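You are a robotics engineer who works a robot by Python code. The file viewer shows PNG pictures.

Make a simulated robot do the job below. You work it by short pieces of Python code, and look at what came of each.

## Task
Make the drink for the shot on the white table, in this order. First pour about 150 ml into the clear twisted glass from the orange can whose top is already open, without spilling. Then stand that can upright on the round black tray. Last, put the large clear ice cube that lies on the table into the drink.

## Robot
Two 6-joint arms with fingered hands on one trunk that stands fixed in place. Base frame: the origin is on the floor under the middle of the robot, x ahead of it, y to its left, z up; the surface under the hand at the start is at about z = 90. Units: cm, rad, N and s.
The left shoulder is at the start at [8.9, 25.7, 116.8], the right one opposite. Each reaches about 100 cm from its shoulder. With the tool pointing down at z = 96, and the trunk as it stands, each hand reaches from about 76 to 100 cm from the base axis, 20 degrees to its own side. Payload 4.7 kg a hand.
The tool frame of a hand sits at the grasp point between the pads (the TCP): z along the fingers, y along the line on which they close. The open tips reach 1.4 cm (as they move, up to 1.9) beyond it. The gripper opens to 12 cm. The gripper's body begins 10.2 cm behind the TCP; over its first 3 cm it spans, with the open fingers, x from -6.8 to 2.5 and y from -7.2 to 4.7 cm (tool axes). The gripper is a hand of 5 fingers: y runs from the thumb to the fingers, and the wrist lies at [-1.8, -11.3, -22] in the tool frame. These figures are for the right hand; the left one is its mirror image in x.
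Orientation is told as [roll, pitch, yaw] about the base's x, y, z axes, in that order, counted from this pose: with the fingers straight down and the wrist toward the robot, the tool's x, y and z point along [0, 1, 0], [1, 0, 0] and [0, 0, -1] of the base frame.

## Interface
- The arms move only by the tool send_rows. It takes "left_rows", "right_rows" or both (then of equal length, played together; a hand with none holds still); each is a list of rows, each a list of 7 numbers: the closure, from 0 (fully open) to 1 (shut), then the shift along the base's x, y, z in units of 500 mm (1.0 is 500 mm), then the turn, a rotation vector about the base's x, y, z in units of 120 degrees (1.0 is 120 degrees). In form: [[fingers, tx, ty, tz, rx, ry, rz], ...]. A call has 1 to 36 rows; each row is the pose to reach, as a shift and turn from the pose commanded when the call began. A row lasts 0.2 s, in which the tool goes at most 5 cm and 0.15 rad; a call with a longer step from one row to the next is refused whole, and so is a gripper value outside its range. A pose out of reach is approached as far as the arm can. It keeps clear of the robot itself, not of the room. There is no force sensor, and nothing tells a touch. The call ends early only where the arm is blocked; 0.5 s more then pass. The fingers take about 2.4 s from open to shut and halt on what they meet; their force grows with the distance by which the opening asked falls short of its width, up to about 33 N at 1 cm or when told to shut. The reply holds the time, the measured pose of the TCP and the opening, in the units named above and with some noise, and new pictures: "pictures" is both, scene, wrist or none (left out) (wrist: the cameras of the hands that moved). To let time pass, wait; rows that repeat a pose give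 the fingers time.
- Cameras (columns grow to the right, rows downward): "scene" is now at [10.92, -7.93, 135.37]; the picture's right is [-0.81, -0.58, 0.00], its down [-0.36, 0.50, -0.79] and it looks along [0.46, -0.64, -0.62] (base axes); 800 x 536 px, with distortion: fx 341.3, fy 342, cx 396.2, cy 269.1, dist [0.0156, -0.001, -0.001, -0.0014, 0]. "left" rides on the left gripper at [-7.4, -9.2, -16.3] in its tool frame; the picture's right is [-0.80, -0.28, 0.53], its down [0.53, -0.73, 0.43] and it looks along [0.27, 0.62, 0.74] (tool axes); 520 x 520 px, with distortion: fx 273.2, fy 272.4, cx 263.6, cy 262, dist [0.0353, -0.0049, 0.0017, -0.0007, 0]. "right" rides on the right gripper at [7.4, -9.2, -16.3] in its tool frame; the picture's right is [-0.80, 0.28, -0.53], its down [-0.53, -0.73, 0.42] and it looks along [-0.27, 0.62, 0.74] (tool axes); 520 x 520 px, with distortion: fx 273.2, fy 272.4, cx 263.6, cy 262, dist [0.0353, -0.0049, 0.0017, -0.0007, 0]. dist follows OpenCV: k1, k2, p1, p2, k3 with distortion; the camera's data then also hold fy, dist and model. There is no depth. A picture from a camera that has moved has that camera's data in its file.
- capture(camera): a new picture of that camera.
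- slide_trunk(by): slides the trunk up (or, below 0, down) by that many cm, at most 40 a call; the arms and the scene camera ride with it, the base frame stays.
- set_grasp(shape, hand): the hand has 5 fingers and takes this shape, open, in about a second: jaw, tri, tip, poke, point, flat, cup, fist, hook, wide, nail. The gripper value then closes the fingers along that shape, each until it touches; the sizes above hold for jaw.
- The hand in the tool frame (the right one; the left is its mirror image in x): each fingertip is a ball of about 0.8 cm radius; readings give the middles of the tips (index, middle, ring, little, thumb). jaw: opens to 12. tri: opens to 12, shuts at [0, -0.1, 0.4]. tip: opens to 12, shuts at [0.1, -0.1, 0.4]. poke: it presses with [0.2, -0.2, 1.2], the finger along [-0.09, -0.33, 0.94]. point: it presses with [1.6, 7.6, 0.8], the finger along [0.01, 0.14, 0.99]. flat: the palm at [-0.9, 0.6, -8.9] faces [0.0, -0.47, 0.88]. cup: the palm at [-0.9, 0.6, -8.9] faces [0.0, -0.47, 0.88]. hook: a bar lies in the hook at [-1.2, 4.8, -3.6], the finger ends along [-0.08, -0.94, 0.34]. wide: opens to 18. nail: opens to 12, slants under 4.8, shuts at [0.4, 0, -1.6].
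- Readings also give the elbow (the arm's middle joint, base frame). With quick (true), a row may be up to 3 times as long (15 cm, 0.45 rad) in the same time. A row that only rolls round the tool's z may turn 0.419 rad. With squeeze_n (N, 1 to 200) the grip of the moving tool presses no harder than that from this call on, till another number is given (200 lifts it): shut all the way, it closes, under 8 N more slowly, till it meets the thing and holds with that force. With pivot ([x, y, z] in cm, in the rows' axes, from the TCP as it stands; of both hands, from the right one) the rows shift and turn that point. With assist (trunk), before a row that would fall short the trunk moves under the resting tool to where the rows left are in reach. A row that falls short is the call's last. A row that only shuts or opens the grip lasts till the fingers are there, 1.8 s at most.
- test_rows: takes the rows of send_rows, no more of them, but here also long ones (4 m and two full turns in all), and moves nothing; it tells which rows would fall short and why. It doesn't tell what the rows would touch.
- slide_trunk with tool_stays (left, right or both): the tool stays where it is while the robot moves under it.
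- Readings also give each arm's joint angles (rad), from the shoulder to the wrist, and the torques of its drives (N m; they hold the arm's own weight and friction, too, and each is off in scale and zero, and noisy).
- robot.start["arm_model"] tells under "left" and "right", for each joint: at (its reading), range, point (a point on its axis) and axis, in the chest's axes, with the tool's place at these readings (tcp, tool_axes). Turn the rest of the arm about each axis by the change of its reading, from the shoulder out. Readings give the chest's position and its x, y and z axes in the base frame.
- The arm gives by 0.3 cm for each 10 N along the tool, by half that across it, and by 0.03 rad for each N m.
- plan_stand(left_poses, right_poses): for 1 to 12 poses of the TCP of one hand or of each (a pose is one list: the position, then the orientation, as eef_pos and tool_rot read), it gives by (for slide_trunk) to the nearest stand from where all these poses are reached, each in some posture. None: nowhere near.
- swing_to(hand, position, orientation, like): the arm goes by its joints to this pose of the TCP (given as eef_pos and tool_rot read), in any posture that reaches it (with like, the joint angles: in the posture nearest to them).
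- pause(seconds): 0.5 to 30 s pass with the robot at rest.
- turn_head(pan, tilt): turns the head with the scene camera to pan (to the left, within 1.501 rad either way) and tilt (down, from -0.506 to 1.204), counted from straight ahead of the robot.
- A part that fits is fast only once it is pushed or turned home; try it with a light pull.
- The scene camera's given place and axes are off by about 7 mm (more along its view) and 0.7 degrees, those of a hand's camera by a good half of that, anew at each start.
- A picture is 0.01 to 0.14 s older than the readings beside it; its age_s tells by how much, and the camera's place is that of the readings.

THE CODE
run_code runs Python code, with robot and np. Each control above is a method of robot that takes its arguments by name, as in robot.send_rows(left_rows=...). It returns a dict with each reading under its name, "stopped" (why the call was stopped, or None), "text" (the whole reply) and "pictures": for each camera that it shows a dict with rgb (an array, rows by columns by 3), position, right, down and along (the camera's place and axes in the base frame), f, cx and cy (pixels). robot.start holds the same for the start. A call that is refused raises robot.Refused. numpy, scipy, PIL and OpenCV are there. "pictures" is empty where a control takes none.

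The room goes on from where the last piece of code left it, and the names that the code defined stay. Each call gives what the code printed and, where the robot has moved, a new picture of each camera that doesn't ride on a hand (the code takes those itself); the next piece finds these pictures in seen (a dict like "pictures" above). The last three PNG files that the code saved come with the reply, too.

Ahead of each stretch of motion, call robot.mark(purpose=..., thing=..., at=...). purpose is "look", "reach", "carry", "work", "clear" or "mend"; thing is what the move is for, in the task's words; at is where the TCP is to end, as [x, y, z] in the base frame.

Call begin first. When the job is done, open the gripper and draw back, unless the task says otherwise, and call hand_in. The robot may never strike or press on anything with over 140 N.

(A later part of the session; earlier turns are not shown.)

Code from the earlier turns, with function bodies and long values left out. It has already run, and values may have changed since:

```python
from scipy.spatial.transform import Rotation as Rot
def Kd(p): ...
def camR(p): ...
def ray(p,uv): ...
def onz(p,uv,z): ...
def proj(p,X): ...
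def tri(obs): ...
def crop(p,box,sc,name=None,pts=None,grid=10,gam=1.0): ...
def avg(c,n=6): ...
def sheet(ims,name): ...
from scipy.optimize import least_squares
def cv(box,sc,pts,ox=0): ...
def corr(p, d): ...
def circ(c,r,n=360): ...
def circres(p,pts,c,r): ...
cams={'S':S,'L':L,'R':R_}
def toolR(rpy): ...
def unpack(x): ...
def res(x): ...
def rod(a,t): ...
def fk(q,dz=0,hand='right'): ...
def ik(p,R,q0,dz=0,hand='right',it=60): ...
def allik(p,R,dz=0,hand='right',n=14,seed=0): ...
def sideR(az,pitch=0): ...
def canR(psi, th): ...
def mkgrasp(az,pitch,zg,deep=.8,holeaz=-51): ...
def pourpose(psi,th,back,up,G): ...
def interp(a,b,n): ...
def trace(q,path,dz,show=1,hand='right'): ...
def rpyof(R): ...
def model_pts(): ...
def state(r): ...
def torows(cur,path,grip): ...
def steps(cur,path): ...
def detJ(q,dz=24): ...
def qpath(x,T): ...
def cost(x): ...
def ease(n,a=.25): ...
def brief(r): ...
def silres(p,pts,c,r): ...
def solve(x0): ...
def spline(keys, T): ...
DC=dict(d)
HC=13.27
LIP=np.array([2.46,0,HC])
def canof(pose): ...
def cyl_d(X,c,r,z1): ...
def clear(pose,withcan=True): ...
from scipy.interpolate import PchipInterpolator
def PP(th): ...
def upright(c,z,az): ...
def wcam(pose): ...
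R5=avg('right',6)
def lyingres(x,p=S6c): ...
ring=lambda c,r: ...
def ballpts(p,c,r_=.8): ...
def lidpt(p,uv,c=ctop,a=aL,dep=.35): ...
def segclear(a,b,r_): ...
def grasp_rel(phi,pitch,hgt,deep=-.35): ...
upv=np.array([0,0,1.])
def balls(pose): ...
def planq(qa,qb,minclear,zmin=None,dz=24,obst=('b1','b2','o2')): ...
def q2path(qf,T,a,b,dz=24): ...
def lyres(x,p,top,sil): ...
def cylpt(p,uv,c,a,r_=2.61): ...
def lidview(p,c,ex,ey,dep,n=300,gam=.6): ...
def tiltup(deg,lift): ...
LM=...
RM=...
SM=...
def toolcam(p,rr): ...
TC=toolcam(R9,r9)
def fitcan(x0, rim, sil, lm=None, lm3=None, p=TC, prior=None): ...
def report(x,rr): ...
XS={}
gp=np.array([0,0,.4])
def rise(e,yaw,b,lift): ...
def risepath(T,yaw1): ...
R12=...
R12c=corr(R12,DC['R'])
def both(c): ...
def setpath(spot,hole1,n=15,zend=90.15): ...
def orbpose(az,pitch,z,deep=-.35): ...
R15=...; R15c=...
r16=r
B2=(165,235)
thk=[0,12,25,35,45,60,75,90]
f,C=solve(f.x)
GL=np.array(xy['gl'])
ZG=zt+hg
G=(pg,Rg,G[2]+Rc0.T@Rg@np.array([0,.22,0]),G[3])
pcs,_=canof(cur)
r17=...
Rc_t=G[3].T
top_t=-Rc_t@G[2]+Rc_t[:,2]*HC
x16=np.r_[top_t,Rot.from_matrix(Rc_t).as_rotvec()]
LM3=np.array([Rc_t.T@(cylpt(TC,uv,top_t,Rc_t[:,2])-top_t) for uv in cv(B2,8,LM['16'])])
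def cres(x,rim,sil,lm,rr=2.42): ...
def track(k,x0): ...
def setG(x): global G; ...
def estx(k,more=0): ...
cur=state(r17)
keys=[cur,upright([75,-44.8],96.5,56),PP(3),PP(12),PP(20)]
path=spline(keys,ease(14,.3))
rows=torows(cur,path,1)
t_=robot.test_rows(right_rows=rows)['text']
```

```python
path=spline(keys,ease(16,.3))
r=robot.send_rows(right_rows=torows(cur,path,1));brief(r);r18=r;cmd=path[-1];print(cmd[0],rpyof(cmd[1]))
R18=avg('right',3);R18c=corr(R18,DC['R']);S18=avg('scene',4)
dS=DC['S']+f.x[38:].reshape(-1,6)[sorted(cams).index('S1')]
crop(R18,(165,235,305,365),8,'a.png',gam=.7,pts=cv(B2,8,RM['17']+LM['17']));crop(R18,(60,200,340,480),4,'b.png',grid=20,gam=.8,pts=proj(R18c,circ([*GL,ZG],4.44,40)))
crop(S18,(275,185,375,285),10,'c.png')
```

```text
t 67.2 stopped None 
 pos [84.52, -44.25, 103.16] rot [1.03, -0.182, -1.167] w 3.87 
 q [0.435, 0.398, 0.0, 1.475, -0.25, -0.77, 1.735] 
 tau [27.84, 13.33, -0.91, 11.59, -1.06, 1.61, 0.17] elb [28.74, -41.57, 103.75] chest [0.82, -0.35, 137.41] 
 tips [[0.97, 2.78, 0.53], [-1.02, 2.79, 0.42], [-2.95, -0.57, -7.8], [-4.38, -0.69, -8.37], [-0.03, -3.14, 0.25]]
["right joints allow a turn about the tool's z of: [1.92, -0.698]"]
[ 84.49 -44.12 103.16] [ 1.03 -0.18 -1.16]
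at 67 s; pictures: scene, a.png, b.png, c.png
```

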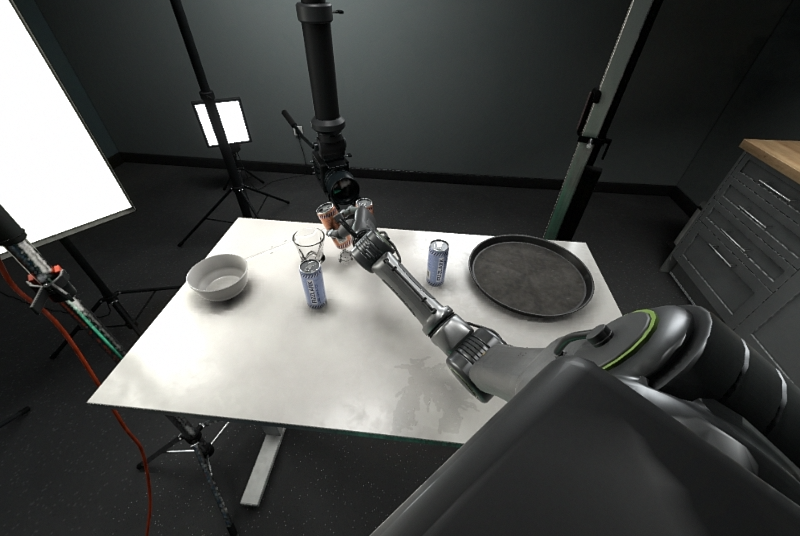

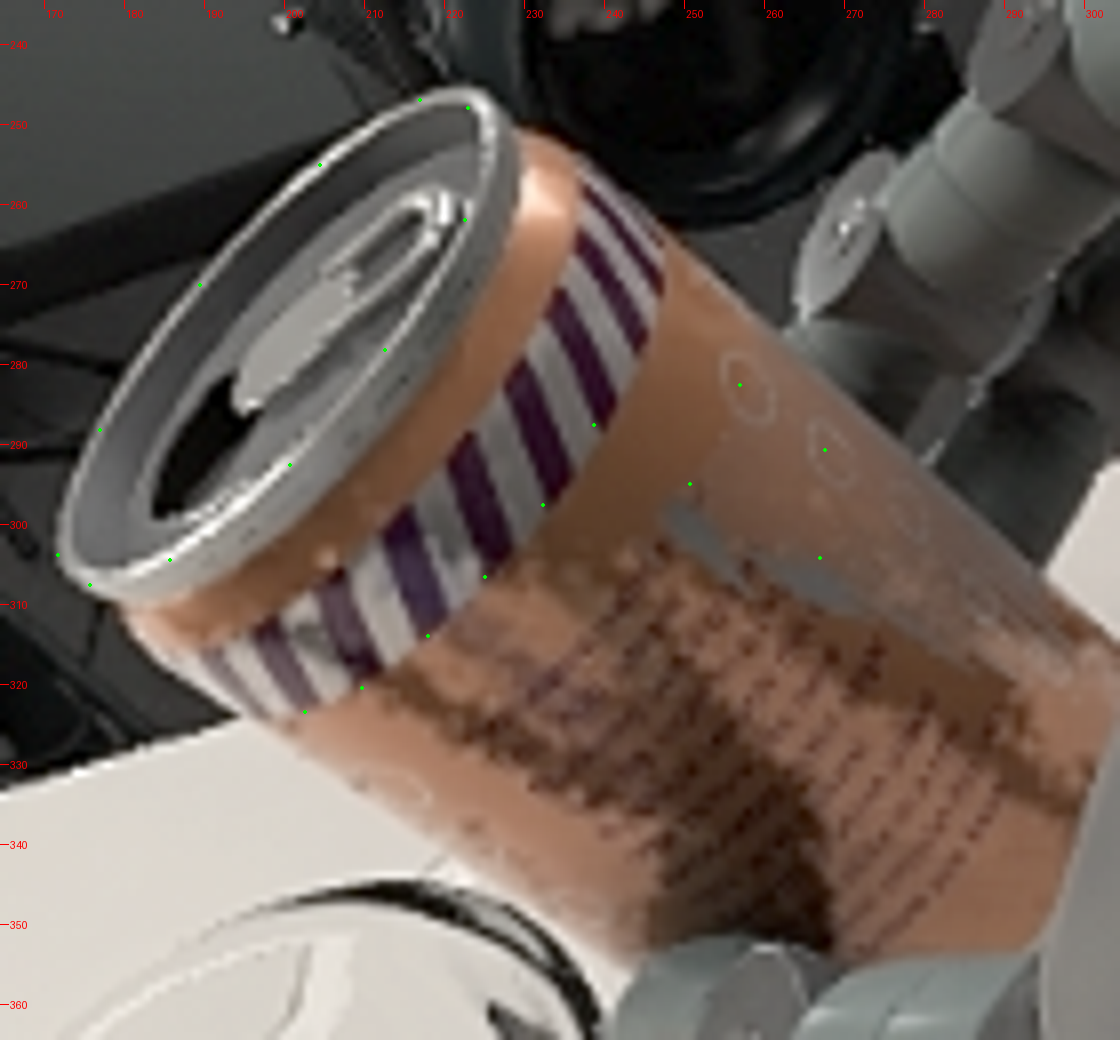

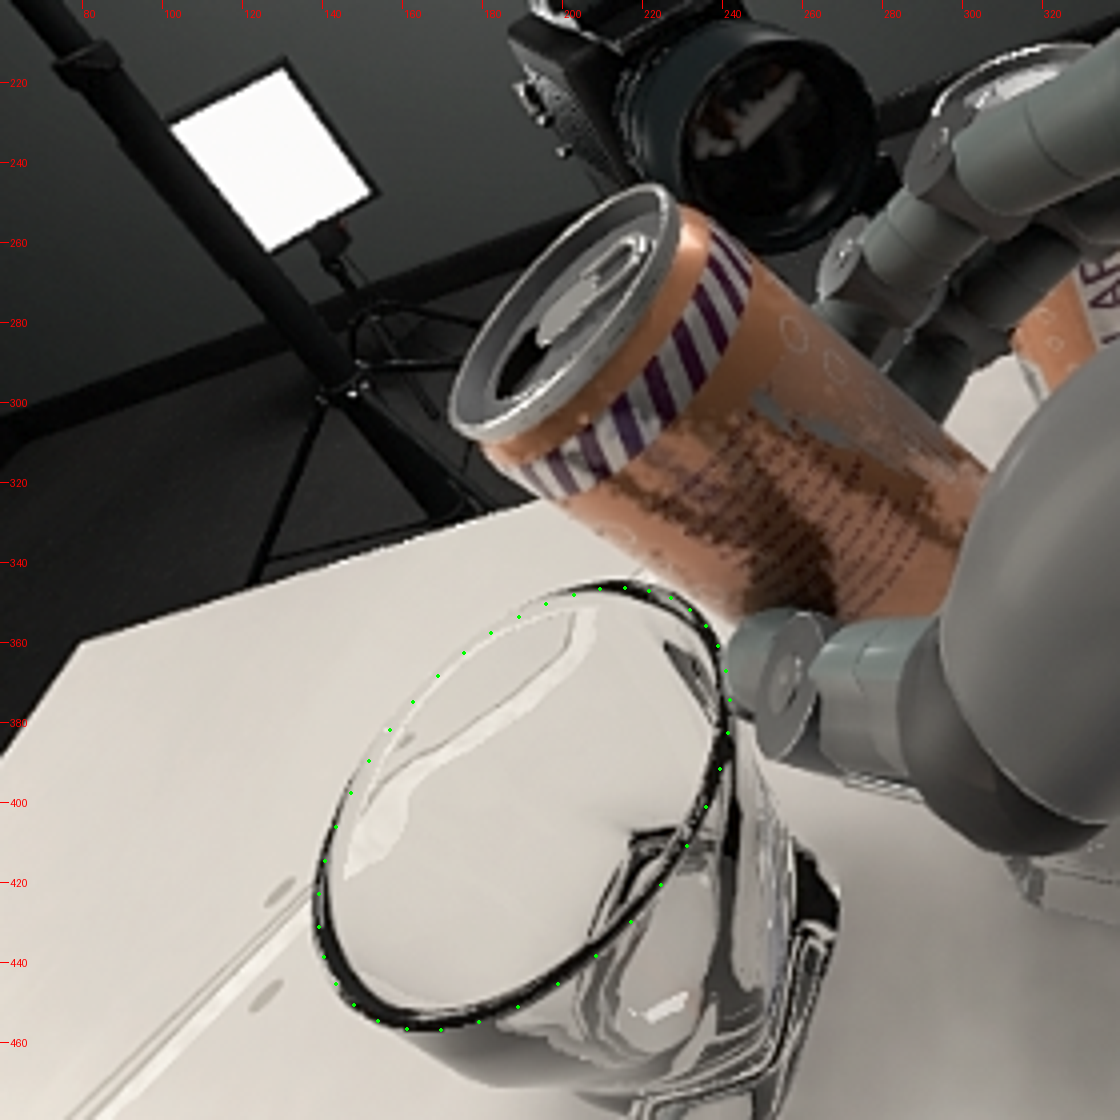

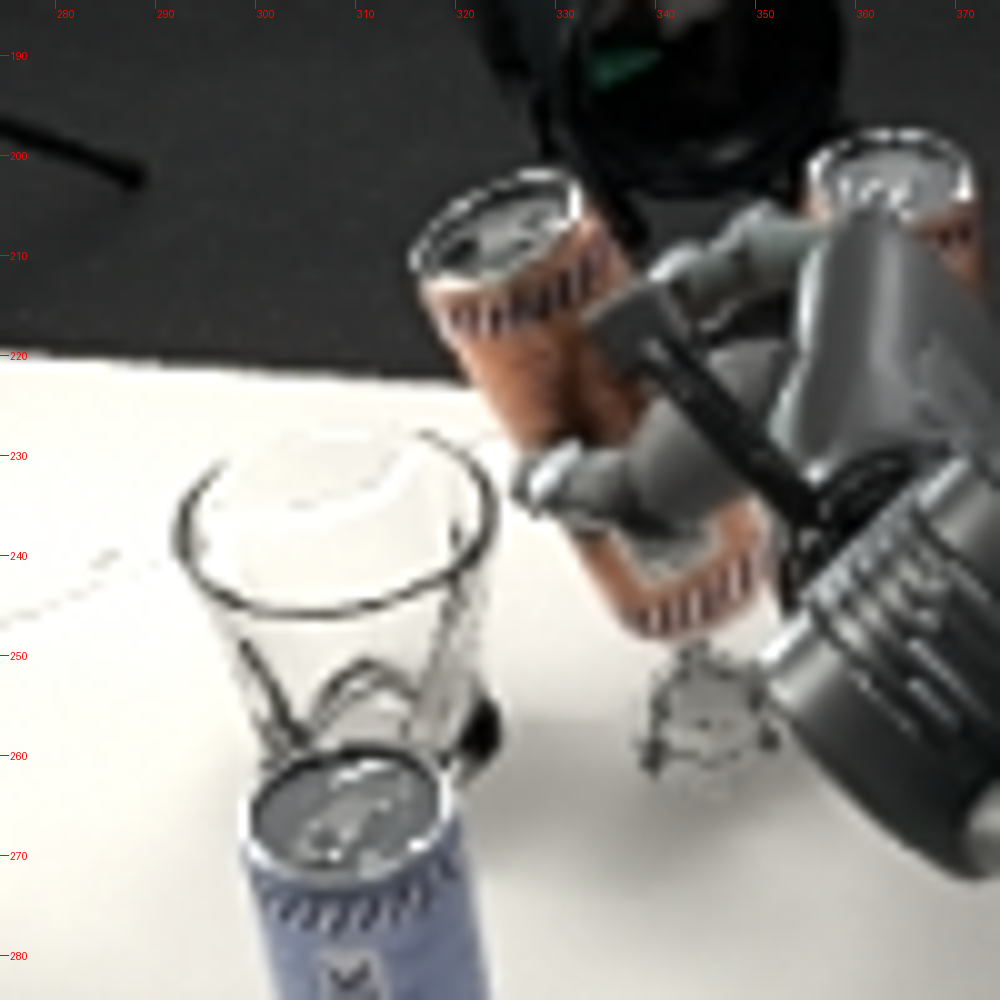

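```python
RM['18']=[(62,545),(105,420),(205,280),(325,160),(430,97),(482,105),(478,220),(395,350),(298,462),(180,555),(100,580)]
LM['18']=[(747,387),(832,452),(700,484),(828,558),(312,708),(372,684),(440,633),(498,574),(557,503),(608,424)]
SM['18']=[(275,728),(610,963),(700,262),(1100,612)]
XS['18']=track('18',XS['17']);report(XS['18'],r18)
setG(estx('18',1.0))
def lipinfo(rr):
    pc,Rc=canof(state(rr));l=pc+Rc@LIP;dn=-upv-Rc[:,2]*(-upv@Rc[:,2]);dn/=np.linalg.norm(dn)
    print('tilt %.1f'%np.degrees(np.arccos(Rc[2,2])),'lip-glass',l-np.r_[GL,ZG],'hole off bottom %.1f'%np.degrees(np.arctan2(dn@Rc[:,1],dn@Rc[:,0])))
lipinfo(r18)
robot.mark(purpose='work',thing='pour from the open orange can into the twisted glass',at=[float(v) for v in PP(80)[0]])
def tilt(rr,a,b,n,pics='wrist'):
    cur=state(rr);p0=PP(a);dp=cur[0]-p0[0];dv=Rot.from_matrix(cur[1]@p0[1].T).as_rotvec();path=[]
    for t in ease(n,.2):
        p_,R=PP(a+(b-a)*t);w=max(0,1-2*t);path.append((p_+dp*w,Rot.from_rotvec(dv*w).as_matrix()@R))
    print('worst',steps(cur,path).max(0),clear(path[-1]))
    return robot.send_rows(right_rows=torows(cur,path,1),pictures=pics)
r=tilt(r18,20,50,11);brief(r);r19=r;lipinfo(r)
Q19=r['pictures']['right'];R19=robot.capture(camera='right')['pictures']['right']
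sheet([crop(p_,(90,220,310,440),4,grid=20,gam=.9) for p_ in (Q19,R19)],'b.png')
crop(R19,(165,235,305,365),8,'a.png',gam=.7,pts=cv(B2,8,RM['18']+LM['18']))
```

```text
rms 0.74
grip 6.18 below top, axis pt [ 0.04 -0.04  0.58] axis [ 0.97  0.01 -0.23] pitch 13.5 | elev 70.0 lowest 95.63
tilt 19.0 lip-glass [-1.91 -2.78  8.73] hole off bottom 0.3
worst [0.21 0.06] b1 6.1 b2 16.1 o2 6.6 gl 1.5 ice 1.6 tab 5.0
t 70.1 stopped None 
 pos [83.99, -44.54, 101.88] rot [0.529, -0.426, -1.016] w 3.82 
 q [0.522, 0.337, 0.0, 1.457, -0.401, -1.025, 1.279] 
 tau [29.78, 12.16, -1.15, 12.11, -1.3, 1.38, 0.22] elb [32.4, -38.29, 104.14] chest [0.84, -0.33, 137.41] 
 tips [[0.97, 2.78, 0.53], [-1.02, 2.74, 0.47], [-2.95, -0.57, -7.8], [-4.38, -0.69, -8.37], [-0.06, -3.23, 0.3]]
["right joints allow a turn about the tool's z of: [2.094, -3.665]"]
tilt 49.7 lip-glass [-1.38 -1.63  4.33] hole off bottom -0.0
at 70 s; pictures: scene, b.png, a.png
```

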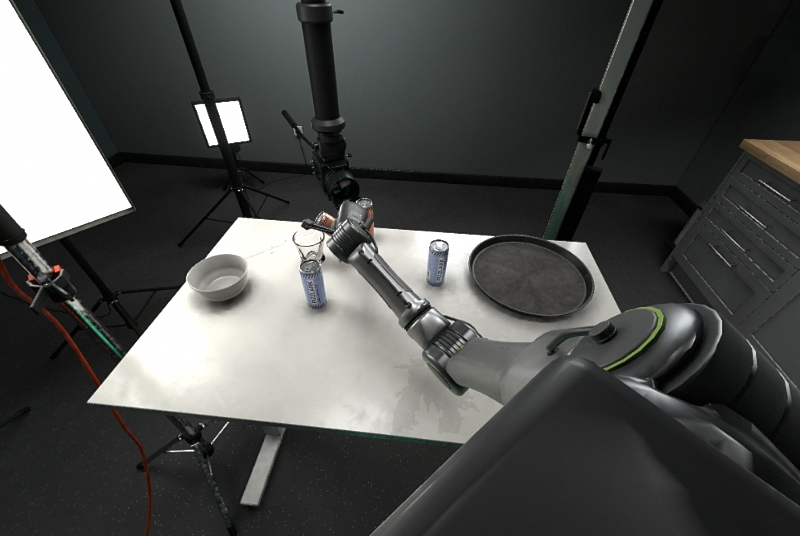

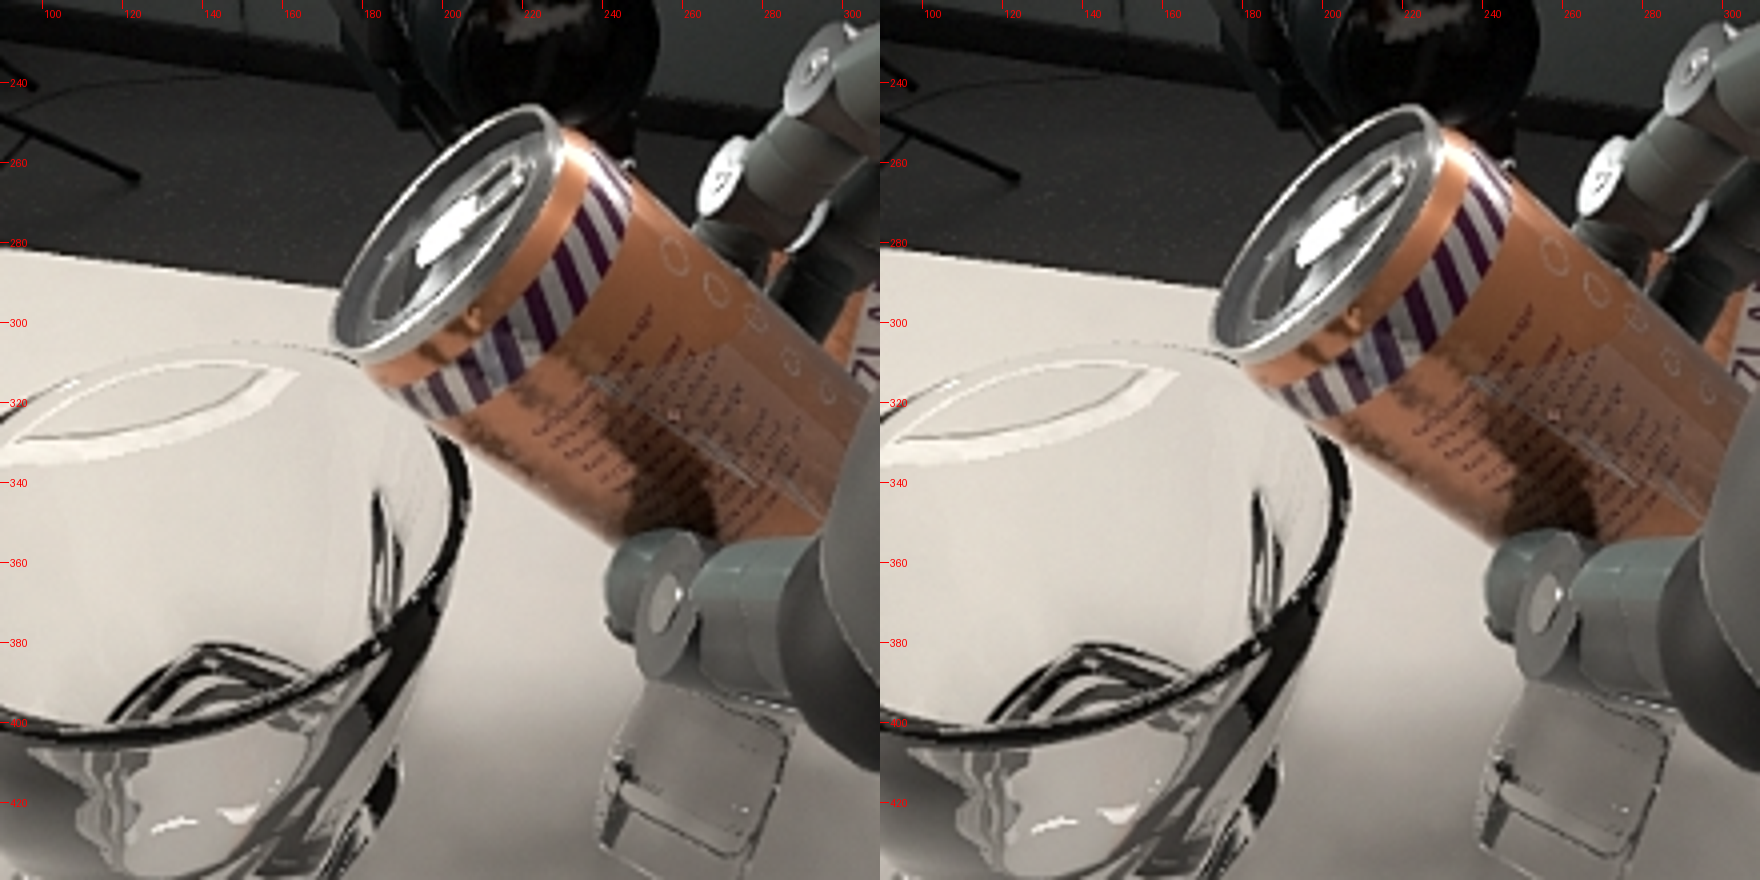

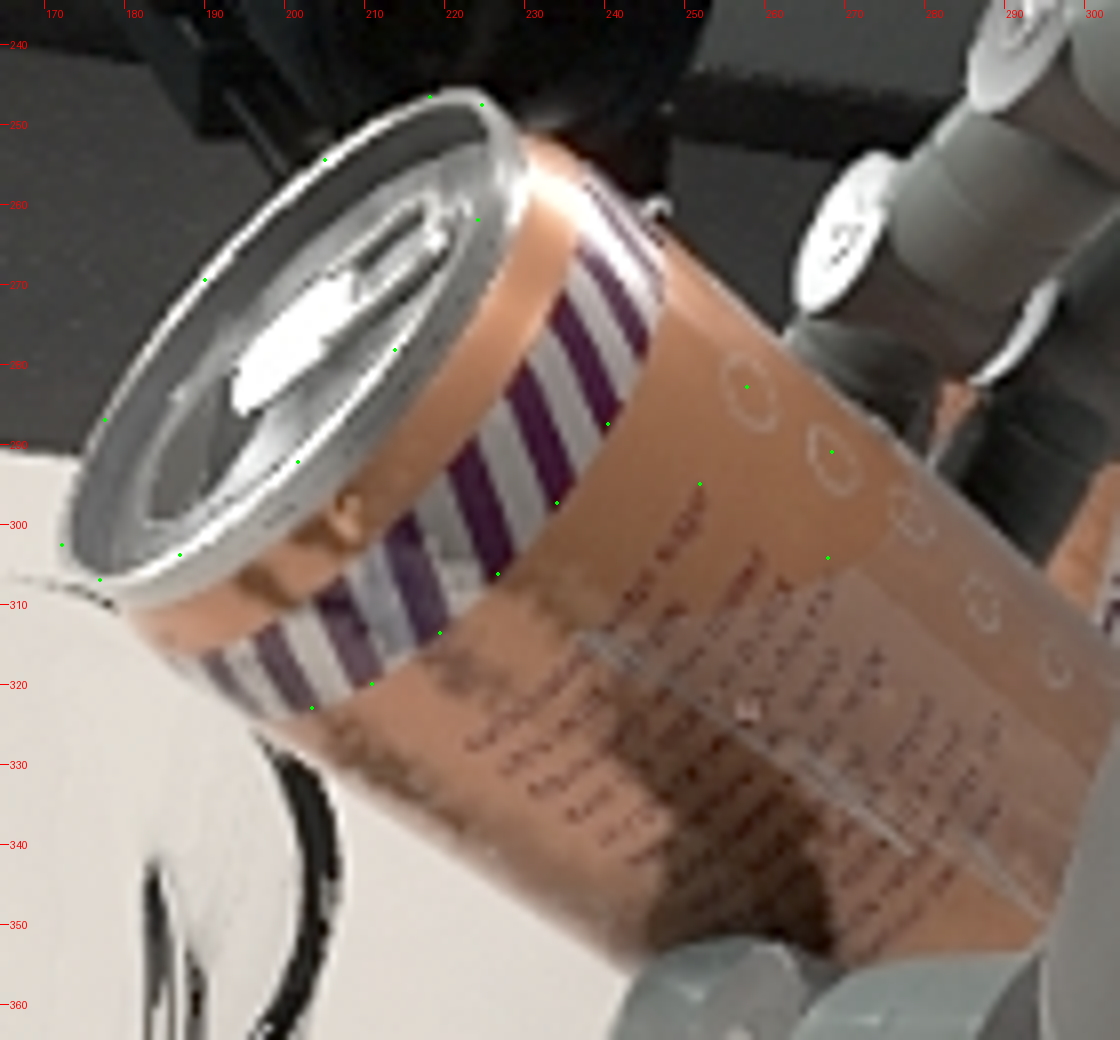

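```python
setG(estx('18',0.4))
r=tilt(r19,50,62,6);brief(r);r20=r;lipinfo(r)
Q20=r['pictures']['right'];R20=robot.capture(camera='right')['pictures']['right']
sheet([crop(p_,(50,230,270,450),4,grid=20,gam=.9) for p_ in (Q20,R20)],'b.png')
```

```text
worst [0.07 0.04] b1 5.6 b2 17.8 o2 6.4 gl 1.2 ice 2.8 tab 5.9
t 71.7 stopped None 
 pos [84.15, -44.64, 102.05] rot [0.312, -0.503, -0.917] w 3.82 
 q [0.564, 0.302, 0.0, 1.424, -0.501, -1.087, 1.117] 
 tau [30.05, 10.99, -1.12, 11.47, -1.63, 1.24, 0.18] elb [33.56, -36.68, 105.05] chest [0.85, -0.3, 137.41] 
 tips [[0.97, 2.78, 0.53], [-1.02, 2.74, 0.47], [-2.95, -0.57, -7.8], [-4.38, -0.69, -8.37], [-0.06, -3.23, 0.3]]
["right joints allow a turn about the tool's z of: [2.094, -3.665]"]
tilt 62.1 lip-glass [-1.07 -1.56  3.04] hole off bottom 0.3
at 72 s; pictures: scene, b.png
```

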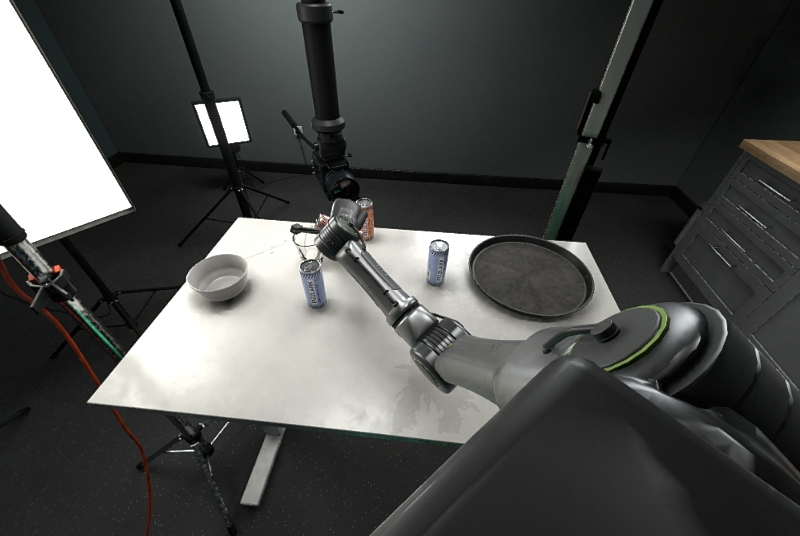

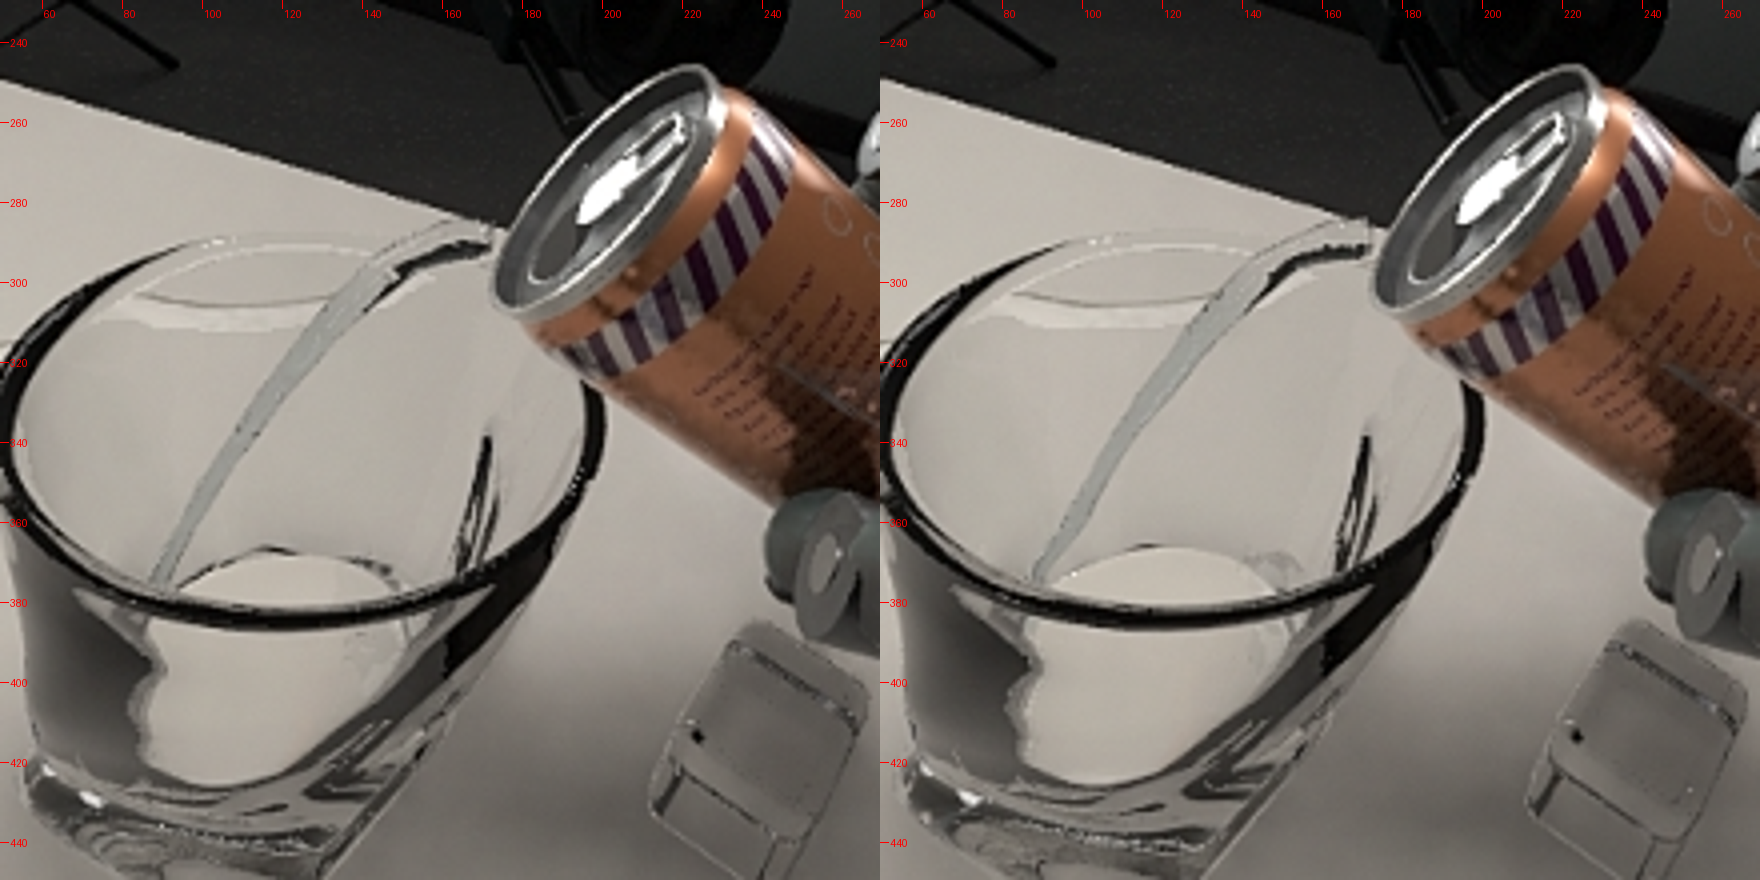

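```python
backf=PchipInterpolator(thk,[6.8,4.6,2.6,2.1,2.0,1.9,2.1,2.0])
r=tilt(r20,62,72,9);brief(r);r21=r;lipinfo(r)
Q21=r['pictures']['right'];Q21c=corr(Q21,DC['R'])
def rin(z): return np.interp(z,[91.6,95.5,99.25],[2.7,3.65,4.25])
def vol(z):
    zz=np.linspace(91.6,z,200);return np.trapezoid(np.pi*rin(zz)**2,zz) if hasattr(np,'trapezoid') else np.trapz(np.pi*rin(zz)**2,zz)
print([(z,round(vol(z))) for z in (92,93,94,95,95.5,96,96.5,97)])
crop(Q21,(25,240,235,450),5,'b.png',grid=20,gam=1)
crop(Q21,(25,240,235,450),5,'c.png',grid=20,gam=1,pts=proj(Q21c,np.vstack([circ([*GL,z],rin(z),50) for z in (93,94,95,96)]+[circ([*GL,ZG],4.44,50)])))
```

```text
worst [0.08 0.02] b1 5.5 b2 19.3 o2 6.3 gl 1.2 ice 4.4 tab 7.3
t 75.7 stopped None 
 pos [84.07, -44.61, 102.39] rot [0.117, -0.537, -0.819] w 3.82 
 q [0.6, 0.278, 0.0, 1.395, -0.572, -1.141, 0.977] 
 tau [31.0, 10.39, -0.95, 11.12, -1.68, 1.26, 0.23] elb [35.12, -35.35, 105.48] chest [0.85, -0.3, 137.41] 
 tips [[0.97, 2.78, 0.53], [-1.02, 2.74, 0.47], [-2.95, -0.57, -7.8], [-4.38, -0.69, -8.37], [-0.06, -3.23, 0.3]]
["right joints allow a turn about the tool's z of: [1.745, -2.967]"]
tilt 72.0 lip-glass [-1.19 -1.57  2.21] hole off bottom -0.2
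[(92, 9), (93, 36), (94, 68), (95, 104), (95.5, 124), (96, 146), (96.5, 168), (97, 191)]
at 76 s; pictures: scene, b.png, c.png
```

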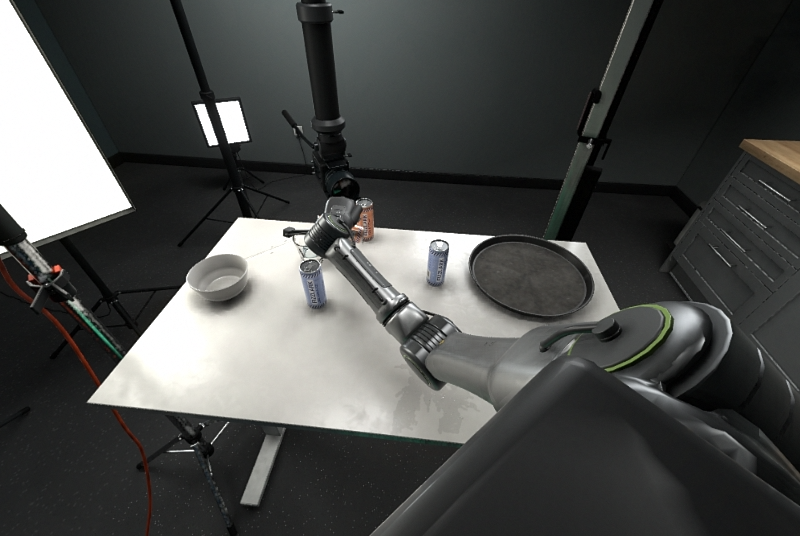

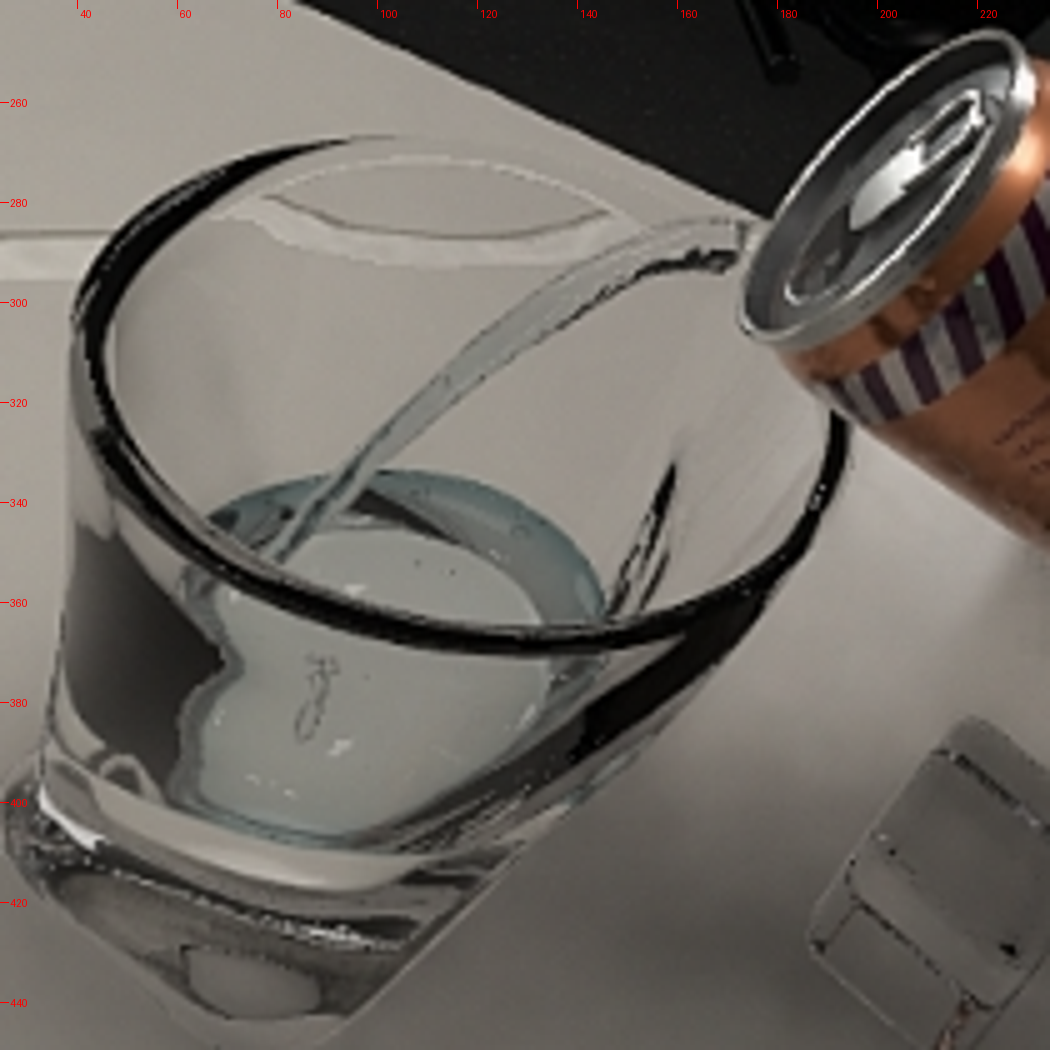

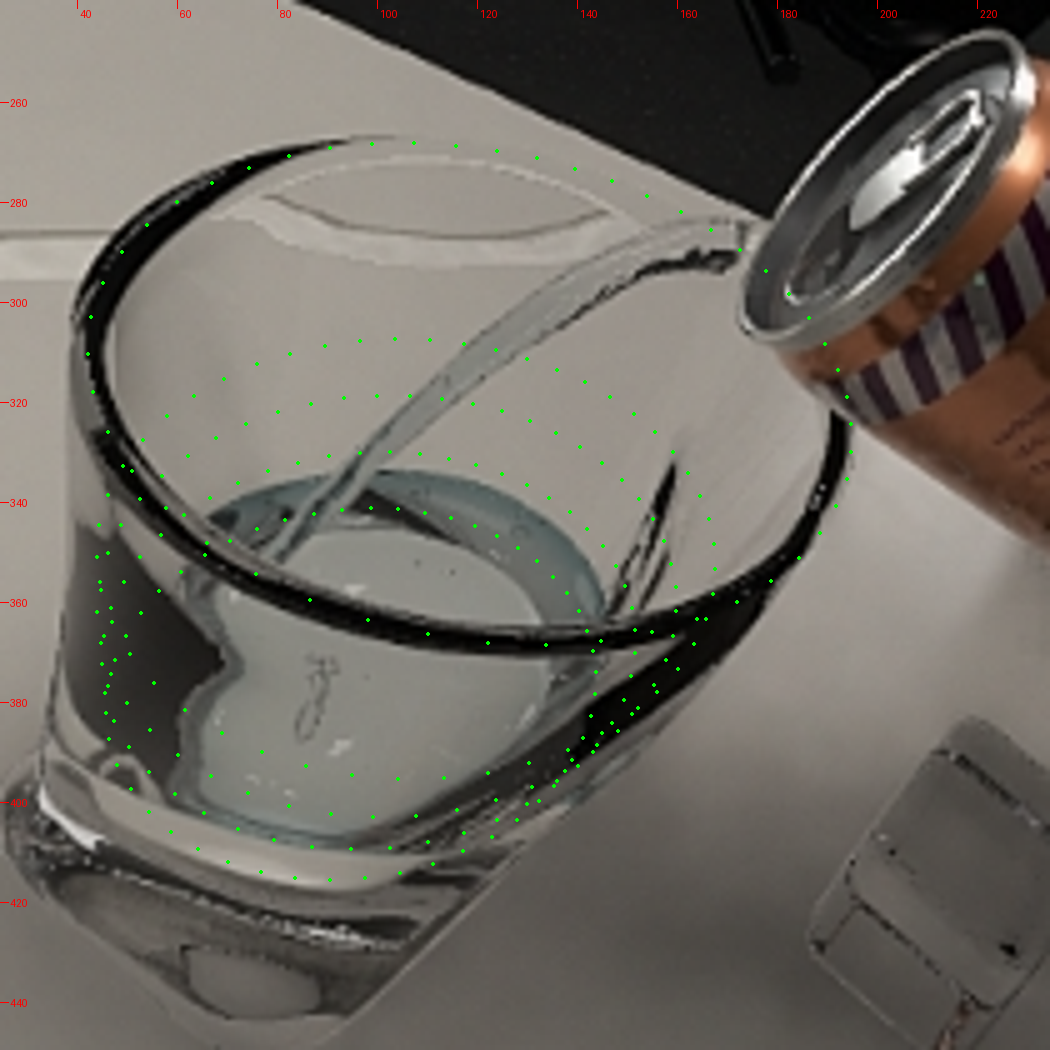

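```python
B3=(25,240)
def fitlevel(pc_,pts,rimpts=None):
    c=GL.copy();dz=0
    g=least_squares(lambda x:circres(pc_,pts,[*c,x[0]],x[1]),[94.5,3.3]);return g.x,np.abs(g.fun).max()
print(fitlevel(Q21c,cv(B3,5,[(215,512),(280,480),(350,470),(420,472),(500,495),(560,535),(600,590),(610,620)])))
t_=robot.capture(camera='right');print(t_['text'],t_['taken']);Q22=t_['pictures']['right'];Q22c=corr(Q22,DC['R'])
crop(Q22,(25,240,235,450),5,'b.png',grid=20,gam=.9)
```

```text
(array([93.83,  3.06]), np.float64(1.3820273392335116))
taken
at 77 s; pictures: b.png
```

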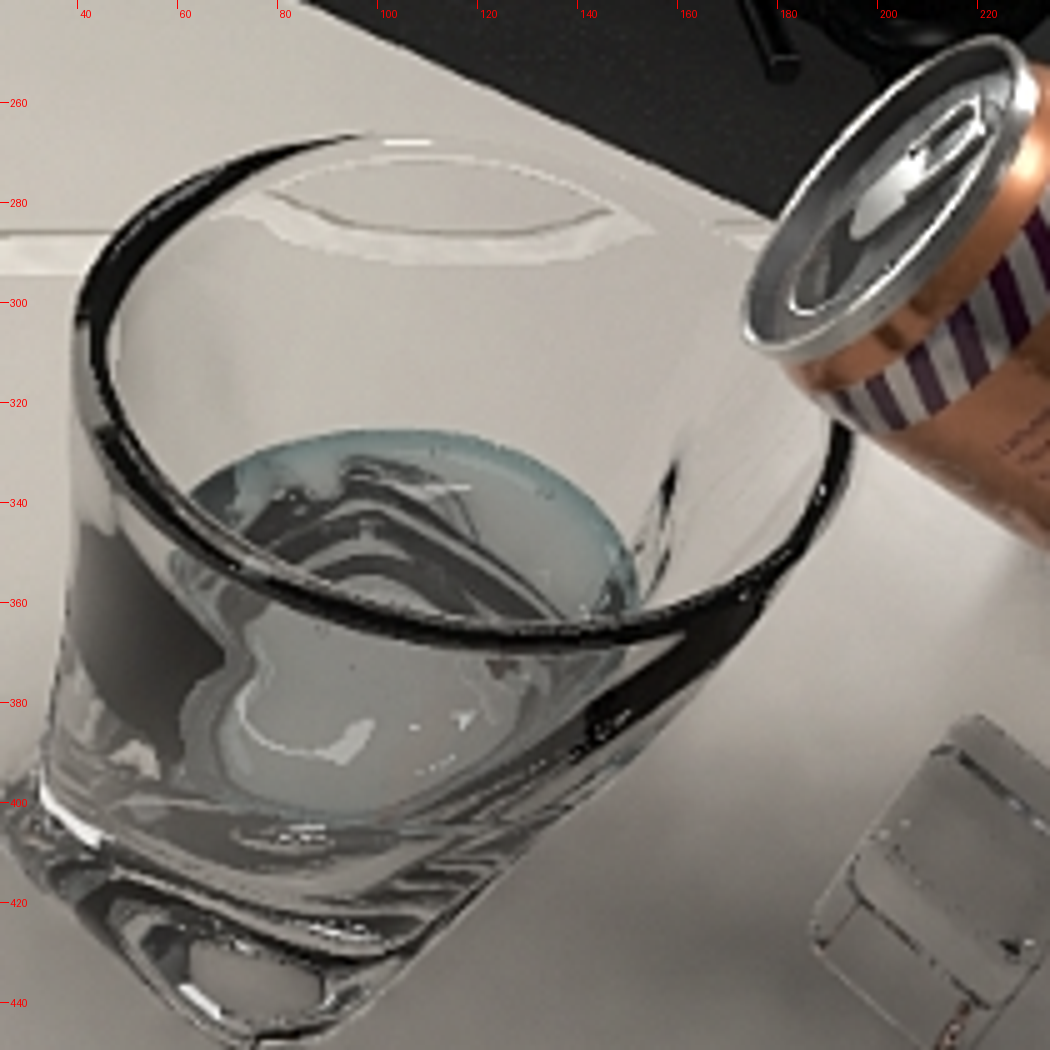

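```python
R22=avg('right',5);R22c=corr(R22,DC['R'])
rimo=cv(B3,5,[(76,320),(120,235),(200,175),(350,133),(500,140),(852,440),(820,535),(700,625),(540,654),(380,634),(220,570),(110,465)])
g=least_squares(lambda x:circres(R22c,rimo,[x[0],x[1],ZG],x[2]),[*GL,4.5]);print('rim',g.x,np.abs(g.fun).max())
lv=cv(B3,5,[(190,500),(240,463),(310,436),(390,428),(470,440),(550,475),(610,525),(637,590)])
print(fitlevel(R22c,lv))
GL0=GL.copy();GL=g.x[:2].copy()
print('72',fitlevel(R22c,lv));print('flow',fitlevel(Q21c,cv(B3,5,[(215,512),(280,480),(350,470),(420,472),(500,495),(560,535),(600,590),(610,620)])))
GL=GL0
crop(R22,(165,235,305,365),8,'a.png',gam=.7,pts=cv(B2,8,RM['18']+LM['18']))
crop(R20,(60,340,190,450),8,'b.png',pts=proj(corr(R20,DC['R']),np.vstack([circ([*GL,z],r_,40) for z,r_ in ((92,2.6),)])))
crop(R19,(85,360,215,470),8,'c.png',pts=proj(corr(R19,DC['R']),np.vstack([circ([*GL,z],r_,40) for z,r_ in ((91.6,2.5),)])))
```

```text
rim [ 89.43 -37.62   4.54] 1.1875756470600087
(array([94.56,  3.18]), np.float64(1.1105033976282102))
72 (array([94.66,  3.12]), np.float64(0.591008565339944))
flow (array([93.84,  3.07]), np.float64(0.7043623052643522))
at 77 s; pictures: a.png, b.png, c.png
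```

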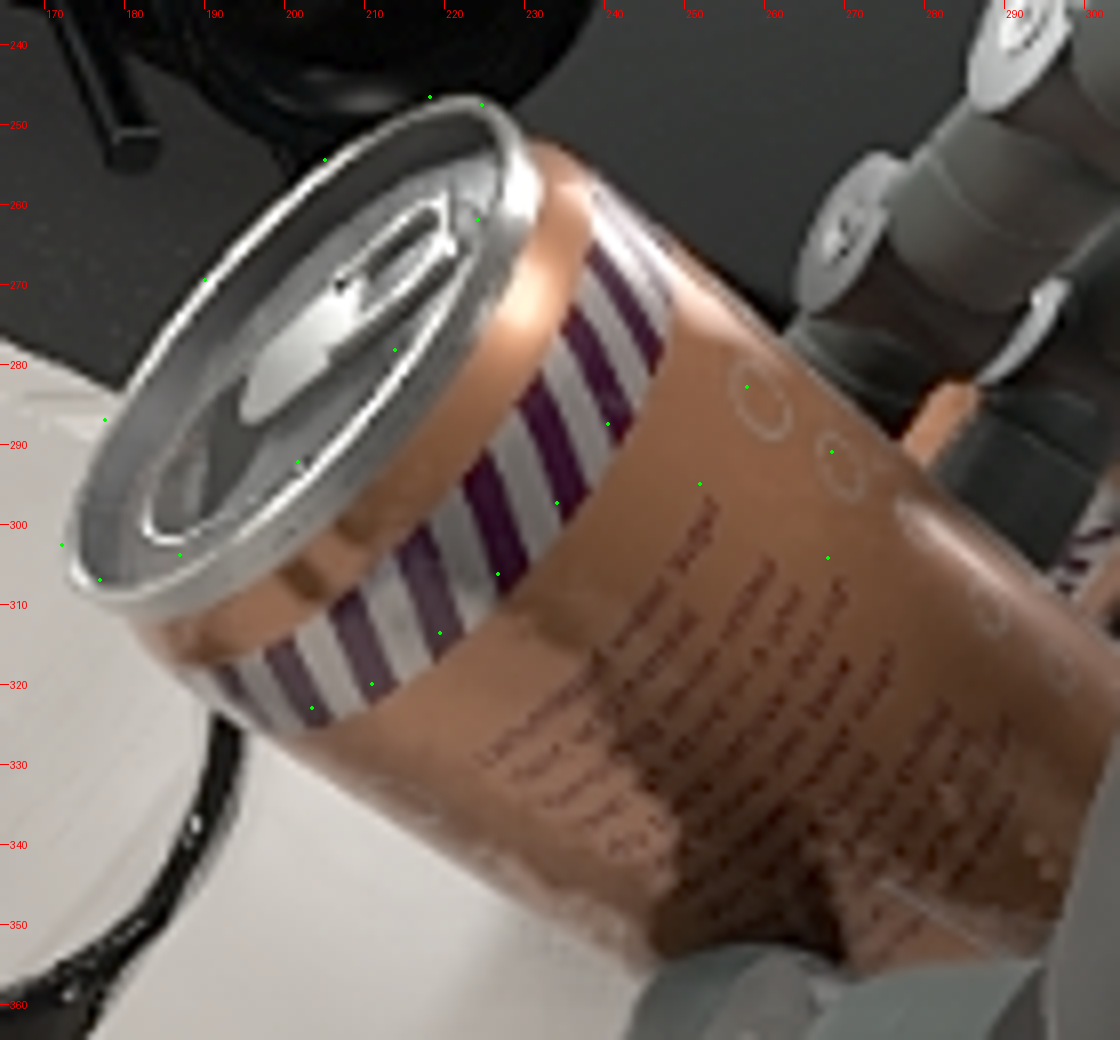

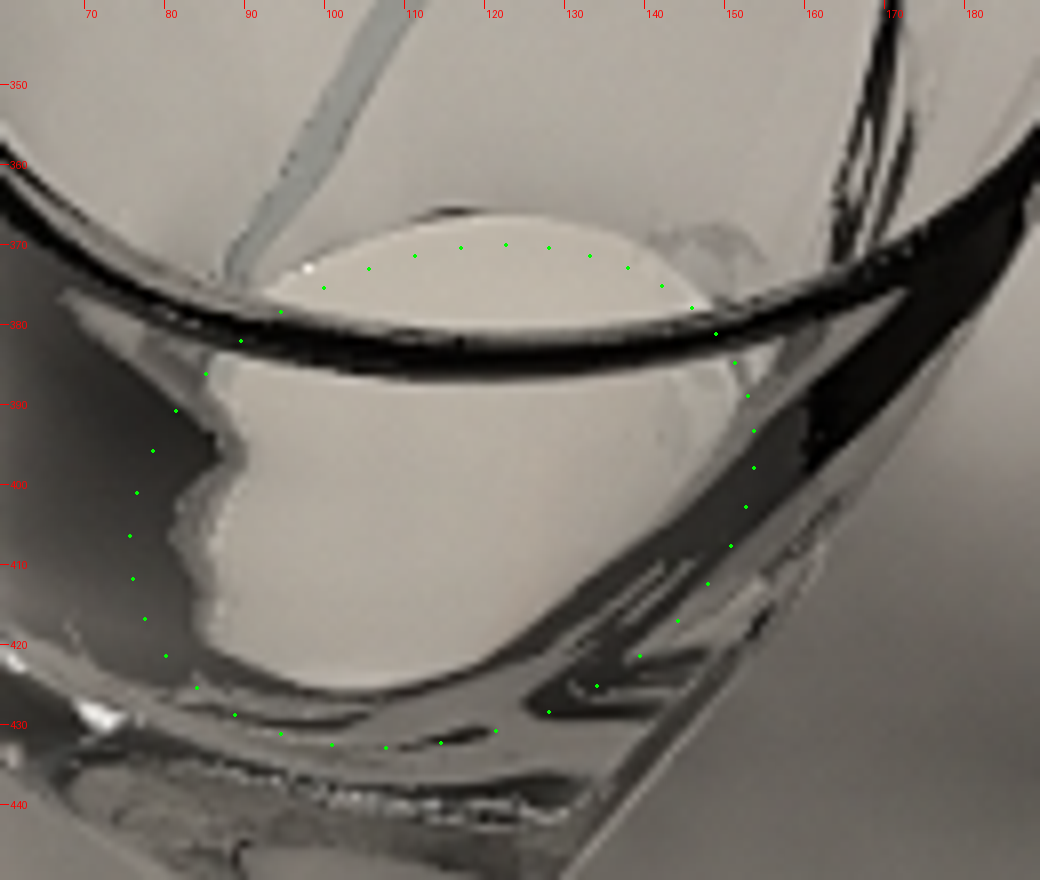

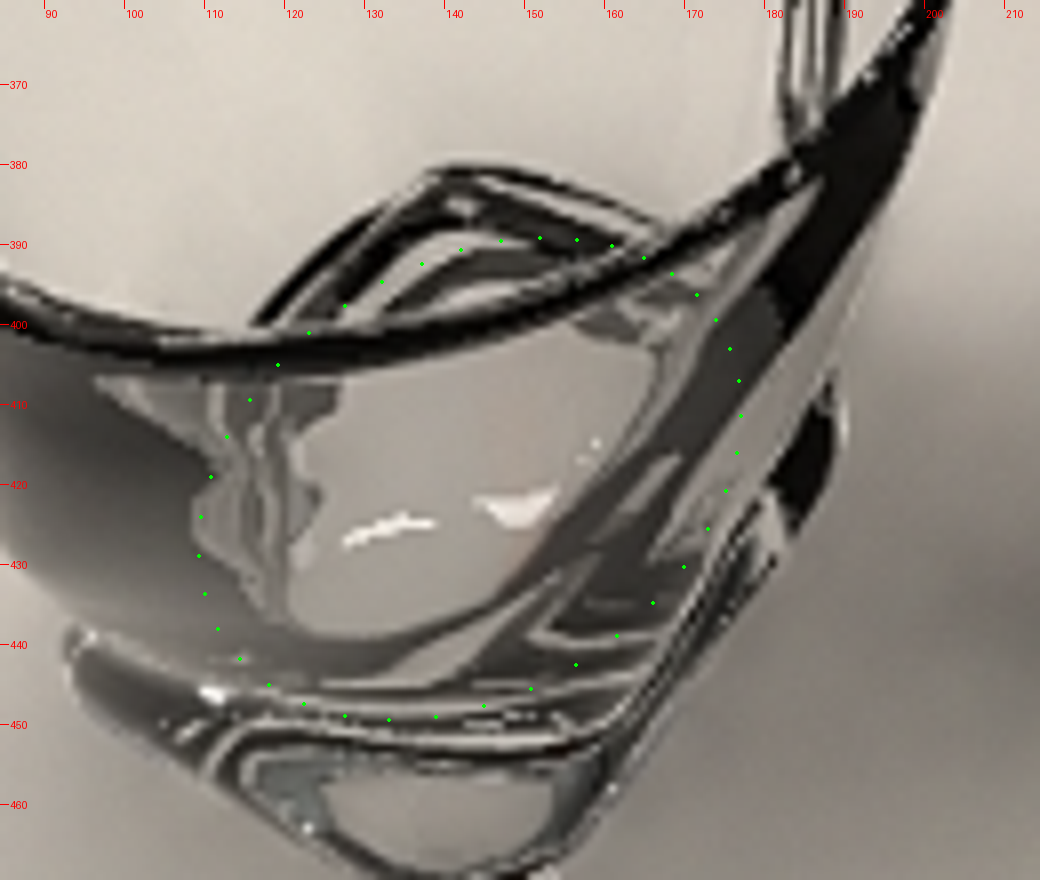

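```python
RM['22']=[(75,565),(118,430),(208,280),(328,165),(440,100),(492,112),(490,225),(405,355),(305,470),(188,570),(110,592)]
LM['22']=[(760,402),(840,466),(710,498),(843,575),(320,726),(380,699),(450,648),(510,590),(570,518),(620,438)]
SM['22']=[(280,738),(610,965),(705,268),(1100,618)]
XS['22']=track('22',XS['18']);report(XS['22'],r21);setG(estx('22',0));lipinfo(r21)
def Vcan(th,xl,L=12.8,r_=2.57):
    x=np.linspace(-r_,r_,2001);w=2*np.sqrt(np.maximum(r_*r_-x*x,0));hh=np.clip(L-(xl-x)*np.tan(np.radians(th)),0,L);return (w*hh).sum()*(x[1]-x[0])
for xl in (1.5,1.9,2.2,2.5): print(xl,[(t,round(Vcan(t,xl))) for t in (0,50,55,60,62,72,76,78,80,82,84,86,88,89.9)])
GL=np.array([89.43,-37.62])
R20c=corr(R20,DC['R'])
print('first',fitlevel(R20c,cv((60,340),8,[(265,290),(340,250),(420,220),(500,213),(590,225),(660,255),(710,300)])))
GL=GL0
```

```text
rms 0.78
grip 6.12 below top, axis pt [ 0.03 -0.1   0.51] axis [ 0.97  0.   -0.24] pitch 13.9 | elev 17.8 lowest 97.36
tilt 72.1 lip-glass [-1.3  -1.58  2.21] hole off bottom 0.6
1.5 [(0, 266), (50, 227), (55, 219), (60, 209), (62, 204), (72, 166), (76, 139), (78, 124), (80, 109), (82, 94), (84, 80), (86, 66), (88, 53), (89.9, 41)]
1.9 [(0, 266), (50, 218), (55, 209), (60, 197), (62, 191), (72, 143), (76, 114), (78, 99), (80, 85), (82, 70), (84, 56), (86, 43), (88, 31), (89.9, 21)]
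2.2 [(0, 266), (50, 211), (55, 200), (60, 186), (62, 180), (72, 126), (76, 96), (78, 81), (80, 67), (82, 53), (84, 40), (86, 28), (88, 17), (89.9, 9)]
2.5 [(0, 266), (50, 204), (55, 192), (60, 176), (62, 168), (72, 109), (76, 79), (78, 65), (80, 51), (82, 38), (84, 26), (86, 15), (88, 6), (89.9, 1)]
first (array([92.64,  2.48]), np.float64(0.2771435436408026))
at 77 s; pictures: none, as the robot has not moved
```

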